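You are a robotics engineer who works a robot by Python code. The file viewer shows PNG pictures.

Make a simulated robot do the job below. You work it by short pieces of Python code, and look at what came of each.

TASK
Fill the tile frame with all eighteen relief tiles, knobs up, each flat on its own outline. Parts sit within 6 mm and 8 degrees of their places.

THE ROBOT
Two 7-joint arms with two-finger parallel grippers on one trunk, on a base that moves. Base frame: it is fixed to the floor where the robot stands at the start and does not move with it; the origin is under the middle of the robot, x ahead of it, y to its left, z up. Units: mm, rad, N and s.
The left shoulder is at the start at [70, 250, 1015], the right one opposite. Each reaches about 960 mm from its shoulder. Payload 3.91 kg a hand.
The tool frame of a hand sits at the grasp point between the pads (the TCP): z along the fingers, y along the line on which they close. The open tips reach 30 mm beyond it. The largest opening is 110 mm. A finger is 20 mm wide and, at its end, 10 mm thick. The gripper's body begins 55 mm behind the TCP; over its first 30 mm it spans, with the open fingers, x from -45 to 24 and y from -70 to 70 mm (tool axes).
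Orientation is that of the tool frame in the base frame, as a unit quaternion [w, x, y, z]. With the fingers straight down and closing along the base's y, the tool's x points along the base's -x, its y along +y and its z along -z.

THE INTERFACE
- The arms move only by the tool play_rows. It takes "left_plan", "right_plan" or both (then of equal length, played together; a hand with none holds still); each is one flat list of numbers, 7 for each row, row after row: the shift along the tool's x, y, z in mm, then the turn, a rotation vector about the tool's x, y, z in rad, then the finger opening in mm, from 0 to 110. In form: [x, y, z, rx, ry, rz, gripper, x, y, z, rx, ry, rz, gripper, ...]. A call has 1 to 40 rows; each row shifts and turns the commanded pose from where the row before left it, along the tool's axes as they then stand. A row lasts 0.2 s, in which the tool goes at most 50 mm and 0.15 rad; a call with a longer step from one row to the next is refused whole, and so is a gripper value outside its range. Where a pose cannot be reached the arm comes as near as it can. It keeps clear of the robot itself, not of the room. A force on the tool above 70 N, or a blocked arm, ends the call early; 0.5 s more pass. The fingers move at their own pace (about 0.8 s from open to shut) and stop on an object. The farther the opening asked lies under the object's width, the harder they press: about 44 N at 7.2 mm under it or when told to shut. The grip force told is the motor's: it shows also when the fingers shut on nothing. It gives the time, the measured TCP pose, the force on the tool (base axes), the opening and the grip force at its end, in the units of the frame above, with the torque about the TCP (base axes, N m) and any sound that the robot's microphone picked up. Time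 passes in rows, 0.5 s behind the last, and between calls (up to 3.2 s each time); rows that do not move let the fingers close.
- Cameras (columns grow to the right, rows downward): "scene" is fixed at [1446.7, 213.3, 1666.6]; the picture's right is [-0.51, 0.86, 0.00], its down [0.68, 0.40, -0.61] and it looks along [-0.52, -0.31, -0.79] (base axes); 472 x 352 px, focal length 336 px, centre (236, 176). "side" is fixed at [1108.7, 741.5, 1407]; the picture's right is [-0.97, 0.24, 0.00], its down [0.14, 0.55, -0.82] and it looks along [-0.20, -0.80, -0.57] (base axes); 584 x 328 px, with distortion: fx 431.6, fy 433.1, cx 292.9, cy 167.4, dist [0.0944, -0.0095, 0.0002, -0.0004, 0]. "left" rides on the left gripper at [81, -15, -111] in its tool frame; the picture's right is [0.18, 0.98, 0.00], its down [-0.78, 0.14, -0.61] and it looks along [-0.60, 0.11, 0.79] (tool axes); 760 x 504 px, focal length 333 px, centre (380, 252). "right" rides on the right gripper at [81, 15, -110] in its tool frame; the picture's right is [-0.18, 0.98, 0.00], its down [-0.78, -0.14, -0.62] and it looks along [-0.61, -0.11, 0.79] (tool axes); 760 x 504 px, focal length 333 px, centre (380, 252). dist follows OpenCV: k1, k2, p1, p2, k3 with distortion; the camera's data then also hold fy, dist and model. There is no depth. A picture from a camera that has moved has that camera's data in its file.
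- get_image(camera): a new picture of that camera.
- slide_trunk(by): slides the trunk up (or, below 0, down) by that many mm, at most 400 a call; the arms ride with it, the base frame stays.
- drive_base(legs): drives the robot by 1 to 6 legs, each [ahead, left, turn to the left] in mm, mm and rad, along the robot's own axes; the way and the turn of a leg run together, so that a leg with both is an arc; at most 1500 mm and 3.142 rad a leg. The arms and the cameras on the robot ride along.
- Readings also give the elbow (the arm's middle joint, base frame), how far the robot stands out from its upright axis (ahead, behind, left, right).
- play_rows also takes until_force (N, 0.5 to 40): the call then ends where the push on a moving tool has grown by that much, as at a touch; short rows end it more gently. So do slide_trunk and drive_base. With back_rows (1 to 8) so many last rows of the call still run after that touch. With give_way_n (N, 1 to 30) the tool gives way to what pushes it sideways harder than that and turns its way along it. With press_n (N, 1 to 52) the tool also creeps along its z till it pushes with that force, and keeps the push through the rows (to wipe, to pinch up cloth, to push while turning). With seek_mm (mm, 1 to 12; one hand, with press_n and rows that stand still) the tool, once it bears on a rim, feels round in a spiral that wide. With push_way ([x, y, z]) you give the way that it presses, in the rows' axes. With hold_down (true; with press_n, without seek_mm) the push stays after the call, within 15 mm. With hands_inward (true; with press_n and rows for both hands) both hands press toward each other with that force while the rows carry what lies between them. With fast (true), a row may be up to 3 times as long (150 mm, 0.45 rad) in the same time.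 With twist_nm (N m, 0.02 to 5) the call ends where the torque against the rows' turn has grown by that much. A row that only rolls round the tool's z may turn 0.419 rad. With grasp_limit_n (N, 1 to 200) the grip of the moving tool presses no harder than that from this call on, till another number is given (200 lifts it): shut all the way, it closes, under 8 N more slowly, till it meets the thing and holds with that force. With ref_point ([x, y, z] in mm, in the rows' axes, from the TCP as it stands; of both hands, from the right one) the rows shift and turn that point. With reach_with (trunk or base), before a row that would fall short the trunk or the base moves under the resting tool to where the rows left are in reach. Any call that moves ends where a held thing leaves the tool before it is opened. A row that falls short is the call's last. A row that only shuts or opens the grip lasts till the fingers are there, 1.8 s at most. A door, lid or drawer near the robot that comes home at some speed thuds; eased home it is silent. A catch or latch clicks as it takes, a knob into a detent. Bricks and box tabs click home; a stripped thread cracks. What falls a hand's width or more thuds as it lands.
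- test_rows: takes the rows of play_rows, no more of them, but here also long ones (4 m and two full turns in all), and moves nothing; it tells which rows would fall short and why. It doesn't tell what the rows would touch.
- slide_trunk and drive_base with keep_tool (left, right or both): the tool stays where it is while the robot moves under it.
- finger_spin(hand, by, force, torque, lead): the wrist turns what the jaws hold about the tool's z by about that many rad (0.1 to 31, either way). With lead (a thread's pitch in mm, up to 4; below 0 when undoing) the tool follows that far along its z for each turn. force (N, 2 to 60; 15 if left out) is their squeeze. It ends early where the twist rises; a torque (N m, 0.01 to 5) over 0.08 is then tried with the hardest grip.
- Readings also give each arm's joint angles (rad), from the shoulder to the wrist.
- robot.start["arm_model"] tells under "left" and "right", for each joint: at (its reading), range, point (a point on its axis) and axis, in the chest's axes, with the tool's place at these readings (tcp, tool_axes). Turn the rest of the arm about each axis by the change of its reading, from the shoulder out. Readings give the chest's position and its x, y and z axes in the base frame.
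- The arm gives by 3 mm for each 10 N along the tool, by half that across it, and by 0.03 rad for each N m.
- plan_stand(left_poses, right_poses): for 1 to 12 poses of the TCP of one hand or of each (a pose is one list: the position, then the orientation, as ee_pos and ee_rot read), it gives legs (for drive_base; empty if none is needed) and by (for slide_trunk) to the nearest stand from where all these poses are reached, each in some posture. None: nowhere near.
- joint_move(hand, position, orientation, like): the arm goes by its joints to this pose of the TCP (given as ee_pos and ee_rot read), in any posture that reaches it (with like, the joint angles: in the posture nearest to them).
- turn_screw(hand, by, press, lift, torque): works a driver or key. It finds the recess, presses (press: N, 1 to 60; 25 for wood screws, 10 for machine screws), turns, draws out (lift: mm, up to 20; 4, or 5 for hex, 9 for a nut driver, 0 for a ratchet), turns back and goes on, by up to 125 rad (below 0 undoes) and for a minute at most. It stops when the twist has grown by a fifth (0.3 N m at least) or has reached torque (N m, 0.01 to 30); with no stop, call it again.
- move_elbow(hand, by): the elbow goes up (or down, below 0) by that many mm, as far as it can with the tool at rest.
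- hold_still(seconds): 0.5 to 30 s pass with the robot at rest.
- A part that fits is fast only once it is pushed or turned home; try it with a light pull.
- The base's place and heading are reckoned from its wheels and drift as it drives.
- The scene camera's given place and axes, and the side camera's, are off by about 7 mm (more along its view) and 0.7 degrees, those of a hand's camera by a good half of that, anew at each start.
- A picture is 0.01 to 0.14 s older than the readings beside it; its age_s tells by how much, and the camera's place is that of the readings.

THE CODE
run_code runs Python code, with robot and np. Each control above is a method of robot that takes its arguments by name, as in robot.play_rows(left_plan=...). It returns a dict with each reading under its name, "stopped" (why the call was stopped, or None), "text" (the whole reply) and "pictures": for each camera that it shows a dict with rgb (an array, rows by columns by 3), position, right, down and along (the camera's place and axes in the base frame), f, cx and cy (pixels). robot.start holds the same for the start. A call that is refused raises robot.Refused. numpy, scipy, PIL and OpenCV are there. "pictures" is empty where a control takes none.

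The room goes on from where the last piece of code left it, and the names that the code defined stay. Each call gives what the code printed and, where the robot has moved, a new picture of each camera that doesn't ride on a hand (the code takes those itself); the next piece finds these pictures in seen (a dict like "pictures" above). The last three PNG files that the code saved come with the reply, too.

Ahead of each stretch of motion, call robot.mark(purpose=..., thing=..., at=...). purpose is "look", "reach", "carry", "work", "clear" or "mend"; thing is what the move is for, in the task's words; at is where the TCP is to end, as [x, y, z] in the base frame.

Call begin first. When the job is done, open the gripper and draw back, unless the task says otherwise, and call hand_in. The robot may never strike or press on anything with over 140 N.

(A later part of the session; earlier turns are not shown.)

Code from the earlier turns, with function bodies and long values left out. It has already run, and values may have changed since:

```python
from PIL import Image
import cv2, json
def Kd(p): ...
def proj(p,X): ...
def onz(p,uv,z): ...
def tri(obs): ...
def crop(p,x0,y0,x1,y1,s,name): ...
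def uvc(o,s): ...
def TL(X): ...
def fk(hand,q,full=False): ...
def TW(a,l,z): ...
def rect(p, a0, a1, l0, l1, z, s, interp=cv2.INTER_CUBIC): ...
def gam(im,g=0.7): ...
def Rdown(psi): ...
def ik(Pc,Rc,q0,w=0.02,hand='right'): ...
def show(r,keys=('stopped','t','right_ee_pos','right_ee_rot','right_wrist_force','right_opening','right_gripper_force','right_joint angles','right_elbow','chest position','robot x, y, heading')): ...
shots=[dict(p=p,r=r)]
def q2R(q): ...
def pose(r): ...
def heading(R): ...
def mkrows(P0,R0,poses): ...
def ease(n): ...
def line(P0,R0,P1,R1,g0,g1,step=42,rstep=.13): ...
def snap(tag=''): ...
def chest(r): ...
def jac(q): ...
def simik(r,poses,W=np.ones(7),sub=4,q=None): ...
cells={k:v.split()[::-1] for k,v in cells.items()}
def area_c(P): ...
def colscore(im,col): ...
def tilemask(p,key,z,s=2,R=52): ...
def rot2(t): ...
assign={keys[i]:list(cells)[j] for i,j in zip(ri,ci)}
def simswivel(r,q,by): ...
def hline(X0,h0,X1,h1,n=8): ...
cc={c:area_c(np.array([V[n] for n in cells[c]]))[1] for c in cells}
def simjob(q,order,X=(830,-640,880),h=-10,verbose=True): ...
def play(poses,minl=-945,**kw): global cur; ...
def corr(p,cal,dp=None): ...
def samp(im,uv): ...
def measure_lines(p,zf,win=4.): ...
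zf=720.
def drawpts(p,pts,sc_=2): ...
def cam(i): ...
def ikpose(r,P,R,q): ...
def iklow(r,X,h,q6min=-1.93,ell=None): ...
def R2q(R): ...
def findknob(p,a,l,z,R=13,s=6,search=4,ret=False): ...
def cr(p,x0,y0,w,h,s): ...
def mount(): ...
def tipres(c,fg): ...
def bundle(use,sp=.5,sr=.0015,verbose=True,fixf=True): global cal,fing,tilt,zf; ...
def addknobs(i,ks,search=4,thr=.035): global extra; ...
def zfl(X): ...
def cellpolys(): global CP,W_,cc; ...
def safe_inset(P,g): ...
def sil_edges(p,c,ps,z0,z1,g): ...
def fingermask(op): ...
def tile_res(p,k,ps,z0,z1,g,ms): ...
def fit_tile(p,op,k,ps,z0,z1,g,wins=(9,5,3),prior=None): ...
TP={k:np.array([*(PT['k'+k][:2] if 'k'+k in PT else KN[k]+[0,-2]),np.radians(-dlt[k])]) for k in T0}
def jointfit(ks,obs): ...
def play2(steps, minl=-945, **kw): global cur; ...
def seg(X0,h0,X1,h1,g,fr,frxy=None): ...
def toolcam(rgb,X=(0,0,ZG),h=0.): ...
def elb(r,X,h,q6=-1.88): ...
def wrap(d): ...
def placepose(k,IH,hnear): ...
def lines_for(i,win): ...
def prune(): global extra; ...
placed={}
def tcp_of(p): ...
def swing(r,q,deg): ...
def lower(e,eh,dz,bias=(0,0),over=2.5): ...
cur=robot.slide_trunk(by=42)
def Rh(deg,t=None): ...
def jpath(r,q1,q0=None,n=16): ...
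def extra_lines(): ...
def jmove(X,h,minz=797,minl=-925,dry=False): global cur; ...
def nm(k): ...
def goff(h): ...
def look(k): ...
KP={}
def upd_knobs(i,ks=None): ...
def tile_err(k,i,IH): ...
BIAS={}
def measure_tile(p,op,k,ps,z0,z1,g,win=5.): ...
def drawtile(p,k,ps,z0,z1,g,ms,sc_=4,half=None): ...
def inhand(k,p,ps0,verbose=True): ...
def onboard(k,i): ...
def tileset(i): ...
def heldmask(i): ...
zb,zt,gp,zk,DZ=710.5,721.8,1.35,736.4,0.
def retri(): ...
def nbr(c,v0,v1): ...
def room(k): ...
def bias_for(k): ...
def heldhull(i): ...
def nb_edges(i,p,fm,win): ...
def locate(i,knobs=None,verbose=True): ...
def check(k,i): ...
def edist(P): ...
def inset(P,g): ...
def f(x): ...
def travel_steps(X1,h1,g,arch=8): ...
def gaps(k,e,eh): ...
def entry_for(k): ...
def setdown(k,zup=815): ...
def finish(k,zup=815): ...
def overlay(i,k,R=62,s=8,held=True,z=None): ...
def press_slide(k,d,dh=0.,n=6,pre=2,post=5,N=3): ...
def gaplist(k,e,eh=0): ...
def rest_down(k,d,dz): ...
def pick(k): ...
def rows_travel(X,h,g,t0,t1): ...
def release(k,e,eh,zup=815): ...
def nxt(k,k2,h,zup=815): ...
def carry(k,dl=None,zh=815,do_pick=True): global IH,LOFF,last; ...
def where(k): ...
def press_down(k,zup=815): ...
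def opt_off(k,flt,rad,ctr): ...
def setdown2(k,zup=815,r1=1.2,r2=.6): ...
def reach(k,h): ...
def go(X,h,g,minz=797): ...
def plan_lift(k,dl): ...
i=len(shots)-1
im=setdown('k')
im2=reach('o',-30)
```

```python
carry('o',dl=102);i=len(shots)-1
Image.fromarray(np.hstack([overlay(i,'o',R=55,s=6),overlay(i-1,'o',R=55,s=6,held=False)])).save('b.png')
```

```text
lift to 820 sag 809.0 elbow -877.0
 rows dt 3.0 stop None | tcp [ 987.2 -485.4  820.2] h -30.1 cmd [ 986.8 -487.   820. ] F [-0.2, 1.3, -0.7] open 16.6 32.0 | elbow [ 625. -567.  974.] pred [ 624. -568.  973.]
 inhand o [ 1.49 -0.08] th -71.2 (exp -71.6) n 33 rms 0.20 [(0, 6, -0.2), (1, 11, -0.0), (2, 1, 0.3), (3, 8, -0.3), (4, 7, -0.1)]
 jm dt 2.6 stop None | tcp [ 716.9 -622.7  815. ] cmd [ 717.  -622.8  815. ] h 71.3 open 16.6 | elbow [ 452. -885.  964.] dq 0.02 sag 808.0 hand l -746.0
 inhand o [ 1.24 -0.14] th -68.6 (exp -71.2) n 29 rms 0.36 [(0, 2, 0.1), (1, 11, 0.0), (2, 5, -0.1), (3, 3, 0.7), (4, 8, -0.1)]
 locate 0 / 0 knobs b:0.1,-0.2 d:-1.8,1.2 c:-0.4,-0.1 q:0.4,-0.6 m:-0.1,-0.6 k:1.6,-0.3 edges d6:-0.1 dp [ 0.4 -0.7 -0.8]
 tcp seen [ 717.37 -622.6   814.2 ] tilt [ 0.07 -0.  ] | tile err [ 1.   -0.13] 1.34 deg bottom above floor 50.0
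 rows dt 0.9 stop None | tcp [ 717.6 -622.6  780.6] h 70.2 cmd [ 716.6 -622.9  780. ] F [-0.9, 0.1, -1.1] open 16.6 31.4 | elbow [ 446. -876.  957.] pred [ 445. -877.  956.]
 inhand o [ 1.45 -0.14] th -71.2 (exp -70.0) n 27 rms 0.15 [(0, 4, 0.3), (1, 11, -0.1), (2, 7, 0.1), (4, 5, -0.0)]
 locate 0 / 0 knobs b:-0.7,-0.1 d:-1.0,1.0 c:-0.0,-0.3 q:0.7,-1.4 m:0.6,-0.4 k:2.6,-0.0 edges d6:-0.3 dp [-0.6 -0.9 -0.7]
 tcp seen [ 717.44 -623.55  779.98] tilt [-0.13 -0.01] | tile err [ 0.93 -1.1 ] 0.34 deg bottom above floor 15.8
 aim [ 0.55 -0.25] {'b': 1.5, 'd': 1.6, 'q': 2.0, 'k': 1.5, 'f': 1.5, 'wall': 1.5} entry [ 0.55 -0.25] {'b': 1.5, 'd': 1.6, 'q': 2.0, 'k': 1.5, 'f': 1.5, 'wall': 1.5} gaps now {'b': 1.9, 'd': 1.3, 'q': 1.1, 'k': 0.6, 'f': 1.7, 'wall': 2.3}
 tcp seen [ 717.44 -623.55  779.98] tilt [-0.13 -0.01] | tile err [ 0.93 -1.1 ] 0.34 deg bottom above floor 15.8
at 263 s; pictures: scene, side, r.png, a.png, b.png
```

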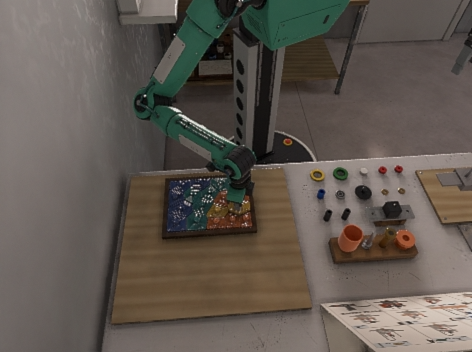

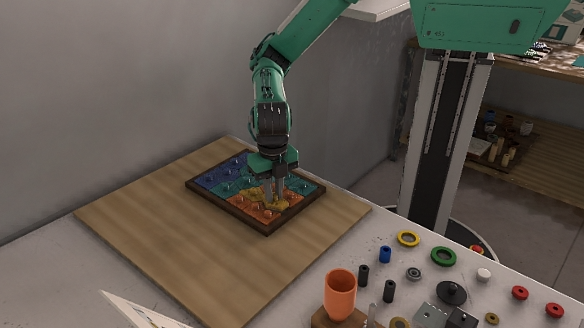

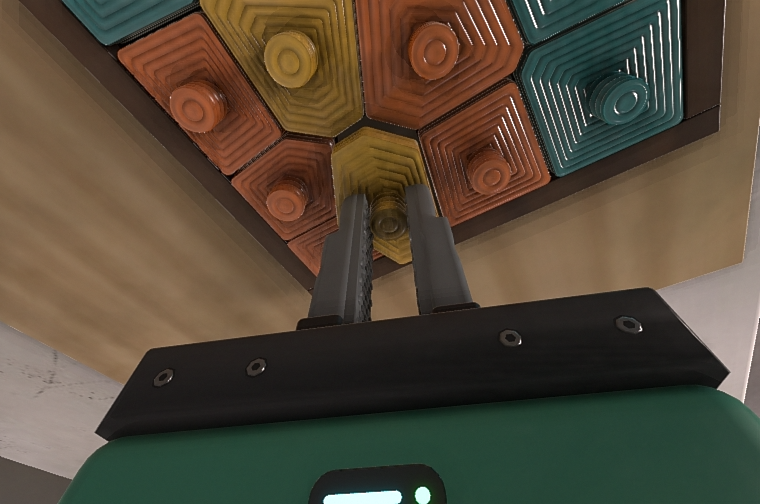

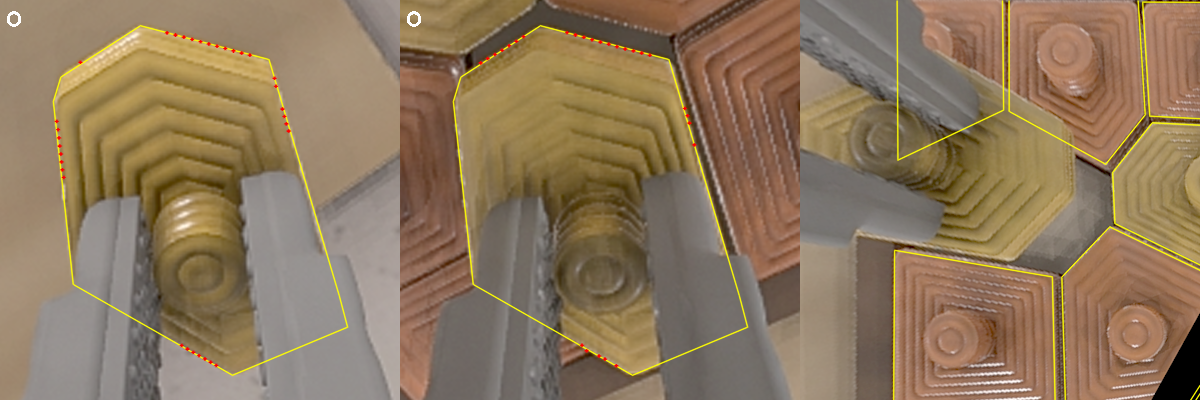

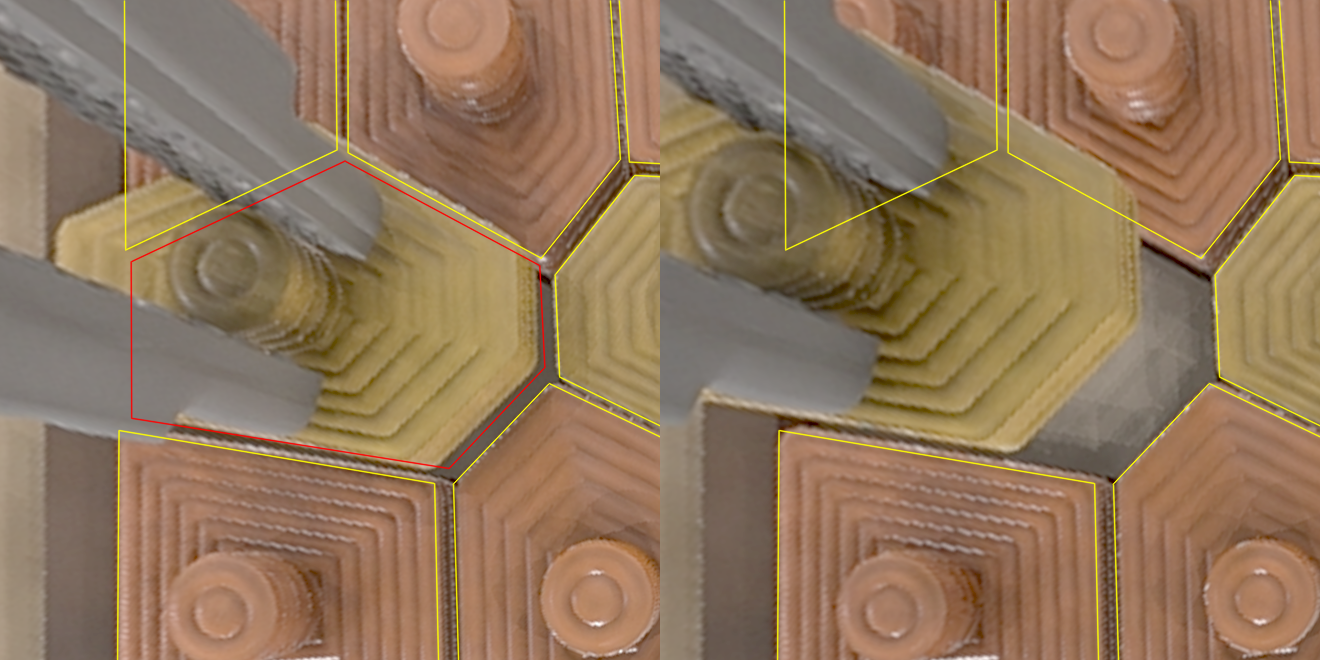

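```python
IH=np.array([1.45,-.12,np.radians(-71.3)]);e,eh,dz=tile_err('o',len(shots)-1,IH);last=(e+[0,.25],eh,dz)
im=setdown2('o',zup=830,r1=.4,r2=.4);Image.fromarray(im).save('a.png')
```

```text
tcp seen [ 717.44 -623.55  779.98] tilt [-0.13 -0.01] | tile err [ 0.97 -1.03] -0.99 deg bottom above floor 15.8
 stage1 [0.55 0.15] {'b': 1.5, 'd': 1.8, 'q': 2.4, 'k': 1.7, 'f': 1.4, 'wall': 1.1} stage2 [ 0.55 -0.65] {'b': 1.6, 'd': 1.3, 'q': 1.6, 'k': 1.3, 'f': 1.7, 'wall': 1.9} aim [ 0.55 -0.25]
 rows dt 2.0 stop stopped in row 6 (right hand): the force on the tool changed by as much as was asked; the commanded pose now lies on the row's line, as far along as the tool got | tcp [ 716.9 -623.1  765. ] h 71.0 cmd [ 716.2 -622.4  761.7] F [-0.7, -1.1, -0.1] open 16.6 31.9 | elbow [ 443. -875.  956.] pred [ 442. -876.  955.]
 locate 0 / 0 knobs b:0.3,0.1 d:-2.1,1.3 c:-0.7,-0.1 q:0.8,-1.1 k:2.3,-0.4 edges  dp [-0.1 -0.2 -0.6]
 tcp seen [ 716.86 -623.29  763.82] tilt [-0.3  -0.04] | tile err [ 0.23 -0.78] -0.14 deg bottom above floor -0.4
 gaps {'b': 1.4, 'd': 0.9, 'q': 1.5, 'k': 1.6, 'f': 2.0, 'wall': 2.0}
 rows dt 1.6 stop None | tcp [ 715.2 -622.5  830.2] h 71.0 cmd [ 716.9 -623.1  830. ] F [-0.2, 0.0, -0.2] open 32.5 0.0 | elbow [ 461. -887.  967.] pred [ 458. -886.  968.]
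 locate 0 / 0 knobs b:-0.6,-0.5 d:-2.2,1.6 c:-0.3,-0.4 q:1.0,-0.6 m:-0.3,-0.4 k:1.3,0.1 edges b2:0.4 d6:-0.3 dp [-0.2 -0.2 -1.7]
 placed o off [ 0.04 -0.66] -0.1 deg n 37 knob off [ 0.24 -0.46] 0.054
at 267 s; pictures: scene, side, r.png, a.png
```

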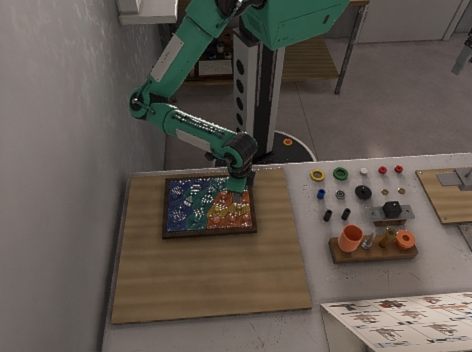

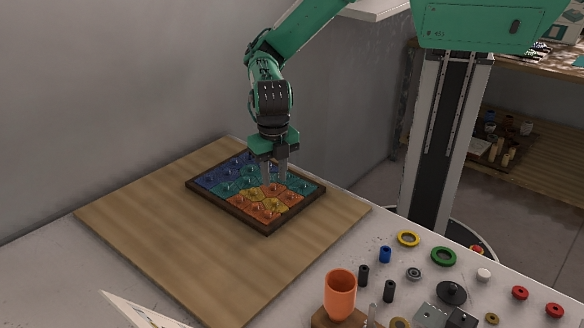

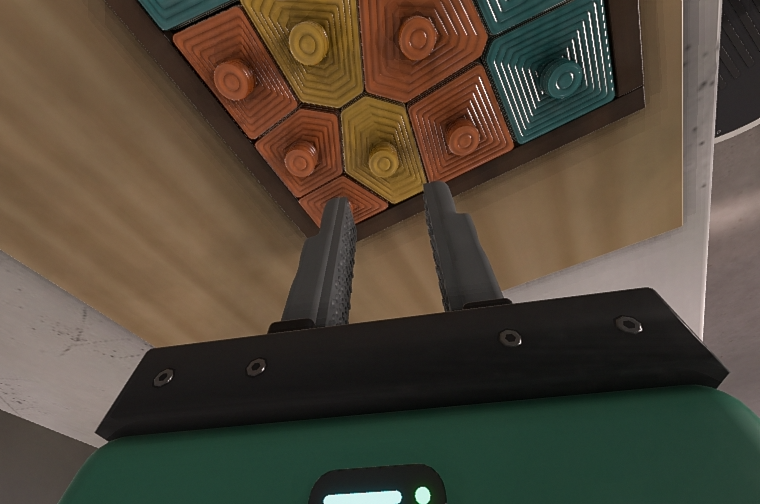

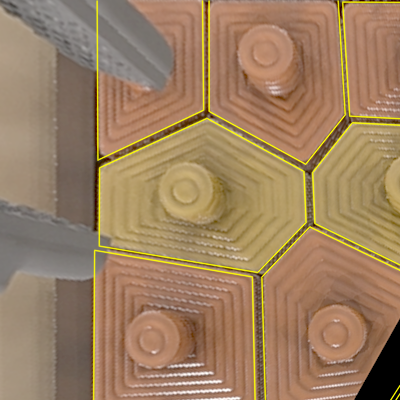

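```python
for X,h in(((650,-540,930),-5),((660,-480,930),-15),((665,-560,900),0),((670,-450,920),-20)):
    st=travel_steps(X,h,110,arch=0);o=simik(cur,[(TW(*X_),Rh(h_),g) for X_,h_,g in st],sub=3);E=np.array([x[1] for x in o])
    q,e=iklow(cur,X,h,q6min=-1.7);jp=jpath(cur,q)
    pc=toolcam(None,X,h);u=proj(pc,TW([584,584,784,784],[-586,-856,-586,-856],[730]*4))
    print(X,h,'rows elbow',E[:,1].min().round(),E[-1].round(),o[-1][0][5].round(2),'| joint',round(e,1),jp[:,5].min().round(),jp[-1,4:7].round(),'corners',u.round().tolist())
```

```text
(650, -540, 930) -5 rows elbow -883.0 [ 521. -858.  977.] -2.01 | joint 0.0 -904.0 [ 583. -904. 1083.] corners [[304.0, 37.0], [25.0, 132.0], [375.0, 241.0], [168.0, 287.0]]
(660, -480, 930) -15 rows elbow -882.0 [ 568. -809.  975.] -2.01 | joint 0.0 -887.0 [ 634. -849. 1083.] corners [[227.0, 78.0], [22.0, 203.0], [346.0, 252.0], [173.0, 319.0]]
(665, -560, 900) 0 rows elbow -884.0 [ 478. -848.  947.] -2.01 | joint 0.0 -912.0 [ 548. -912. 1055.] corners [[323.0, -2.0], [-29.0, 82.0], [380.0, 243.0], [139.0, 278.0]]
(670, -450, 920) -20 rows elbow -882.0 [ 580. -781.  967.] -2.01 | joint 0.0 -887.0 [ 649. -819. 1073.] corners [[189.0, 104.0], [18.0, 239.0], [331.0, 264.0], [173.0, 339.0]]
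at 267 s; pictures: none, as the robot has not moved
```

```python
X=(640,-530,930);robot.mark(purpose='clear',thing='tile frame',at=[float(x) for x in TW(*X)])
play2(travel_steps(X,-3,110,arch=0));p=snap('end all');i=len(shots)-1;locate(i,KP)
zt_=zf+zt-zb;s=4;a0,a1,l0,l1=565,805,-875,-565;im=gam(rect(cam(i),a0,a1,l0,l1,zt_,s),.6).copy()
for c in cells: cv2.polylines(im,[(np.c_[(l1-(CP[c]+cc[c])[:,1])*s-.5,(a1-(CP[c]+cc[c])[:,0])*s-.5]*16).round().astype(np.int32)],True,(255,255,255),1,cv2.LINE_AA,4)
Image.fromarray(im).save('a.png')
fm=fingermask(110)
for k in sorted(placed,key=lambda k:assign[k]):
    X0=np.r_[cc[assign[k]],zk+zf-zb];u=proj(cam(i),TW(*X0))[0].astype(int);Xk,s_,r_=findknob(cam(i),*X0,search=4)
    print(assign[k],k,'at release',(placed[k][:2]-cc[assign[k]]).round(1),'%.1f deg'%np.degrees(placed[k][2]),'| knob now','hidden' if fm[u[1],u[0]] else (Xk[:2]-X0[:2]).round(1),round(float(s_),3))
sdn=robot.get_image(camera='side')['pictures']['side'];crop(sdn,170,135,340,245,7,'b.png');print(cur['stops so far'] if 'stops so far' in cur else '')
```

```text
rows dt 2.7 stop None | tcp [ 639.4 -528.8  931.2] h -2.8 cmd [ 640. -530.  930.] F [-0.8, 0.1, -0.2] open 110.1 0.1 | elbow [ 538. -863.  996.] pred [ 526. -853.  976.]
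 locate 0 / 0 knobs f:0.1,0.6 j:-0.1,-0.4 b:-0.3,-0.4 d:-0.1,0.6 n:0.1,0.4 a:0.5,0.0 e:0.1,-0.1 r:0.5,0.3 p:-0.3,-1.6 m:-0.2,-0.6 k:0.4,-0.5 o:0.1,0.5 edges  dp [-0.6  0.4 -0.2]
1 f at release [ 0.5 -0.5] 0.4 deg | knob now [-0.2 -0.2] 0.049
2 k at release [ 0.2 -0.2] -0.1 deg | knob now [-0.6  0.4] 0.05
3 c at release [-0.7  0.8] -0.1 deg | knob now hidden 0.028
4 g at release [-0.3  1.4] -0.1 deg | knob now hidden -0.008
5 l at release [0.5 1.6] 0.2 deg | knob now [-1.  -0.4] 0.042
6 o at release [ 0.  -0.7] -0.1 deg | knob now [-0.4 -0.2] 0.059
7 q at release [-0.7 -0.4] -0.0 deg | knob now hidden -0.001
8 r at release [ 0.2 -0.7] -0.0 deg | knob now [-0.6 -0.8] 0.052
9 h at release [0.5 0.2] 0.1 deg | knob now [ 0.2 -0.6] 0.038
10 b at release [1.  0.7] -0.2 deg | knob now [1.2 1. ] 0.069
11 d at release [0.6 0.1] 0.2 deg | knob now [ 0.  -0.2] 0.068
12 e at release [1.6 0.8] -0.0 deg | knob now [1.2 0.6] 0.063
13 j at release [-1.7  1.1] -1.0 deg | knob now [-1.4  1.4] 0.051
14 i at release [-0.4  1.1] 0.1 deg | knob now [-0.8  1. ] 0.045
15 m at release [0.3 0.8] 0.4 deg | knob now [0.8 0.8] 0.073
16 a at release [1.2 1.2] 0.2 deg | knob now [0.6 1. ] 0.067
17 n at release [-0.2  1.3] -0.0 deg | knob now [-0.8  1. ] 0.056
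18 p at release [0.1 1.8] 0.1 deg | knob now [0.4 1.4] 0.065
1
at 270 s; pictures: scene, side, r.png, a.png, b.png
```

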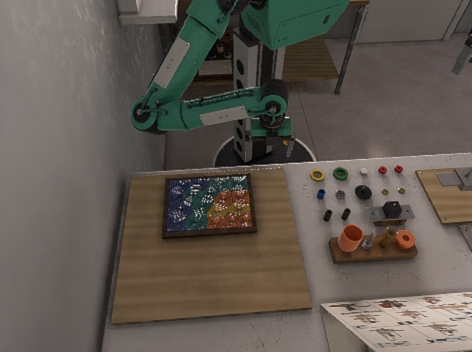

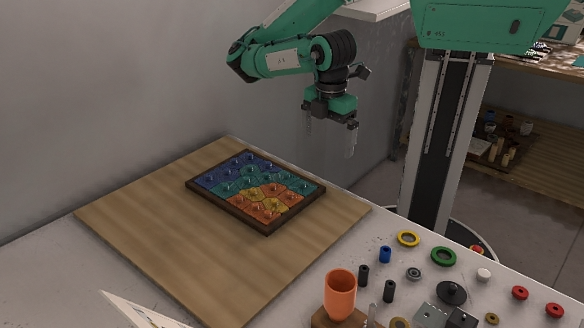

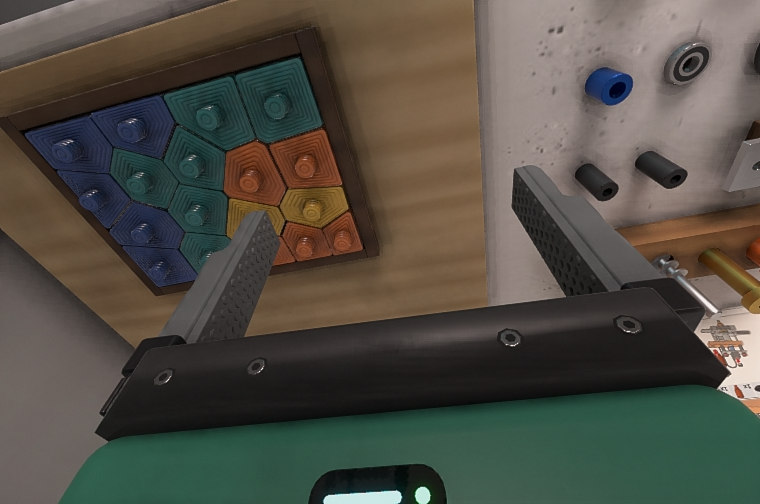

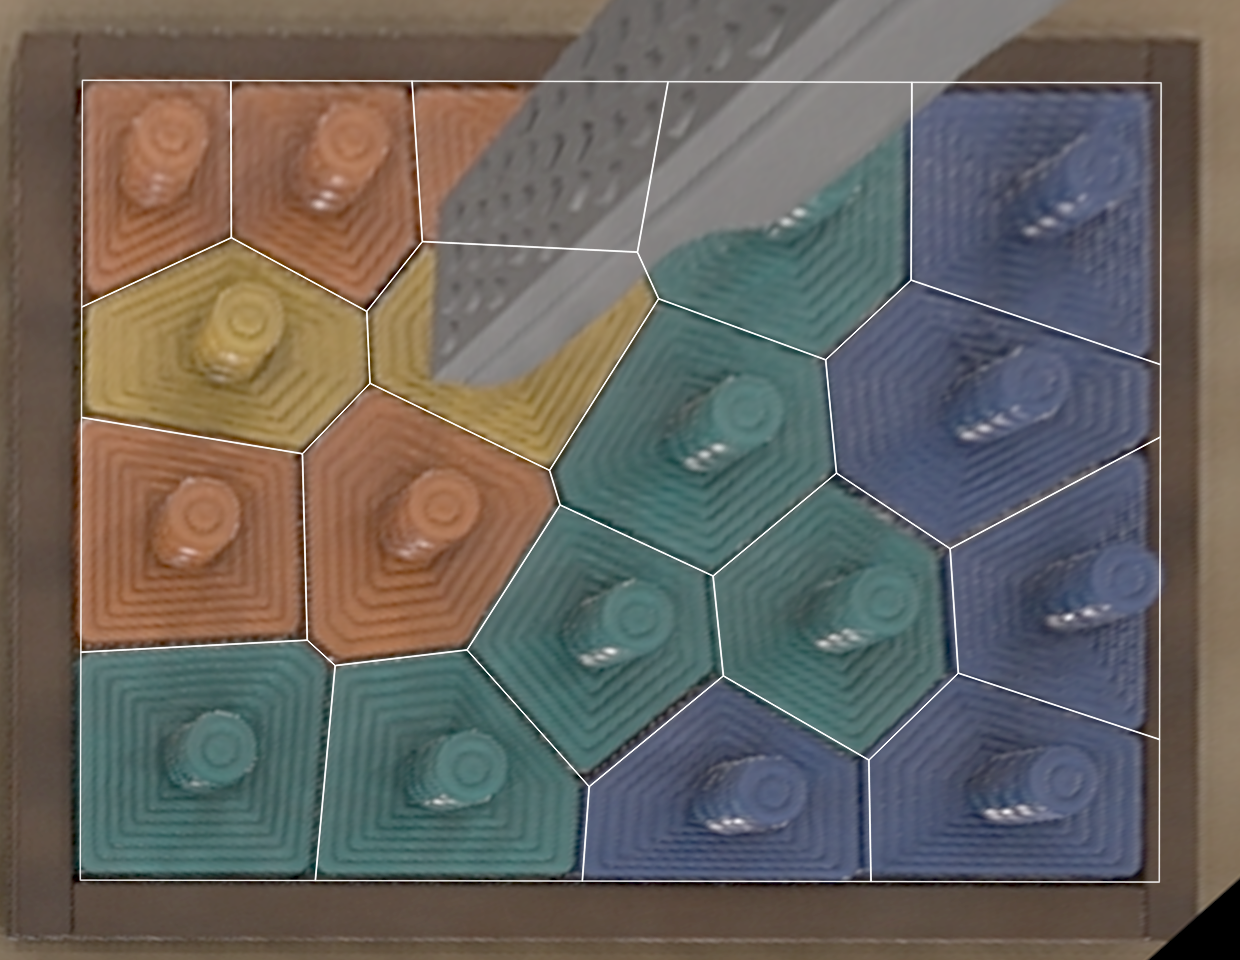

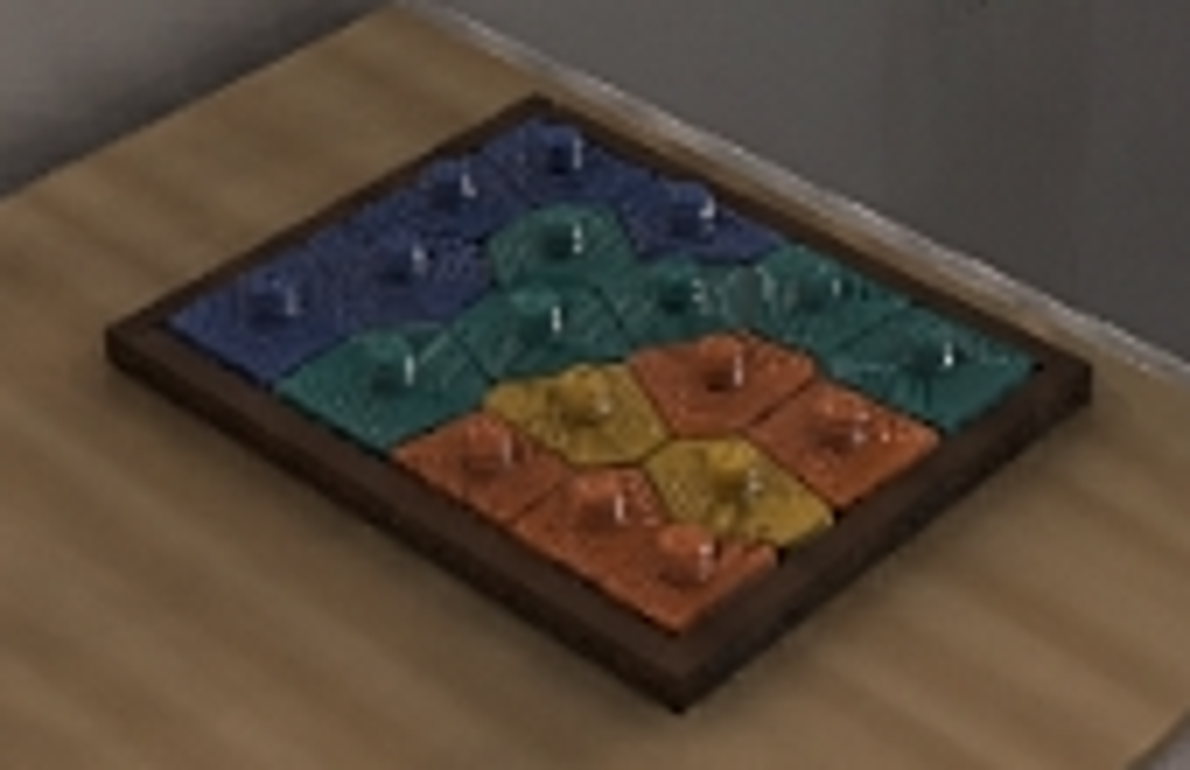

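Request:
hand_in()

```text
Handed in.
```

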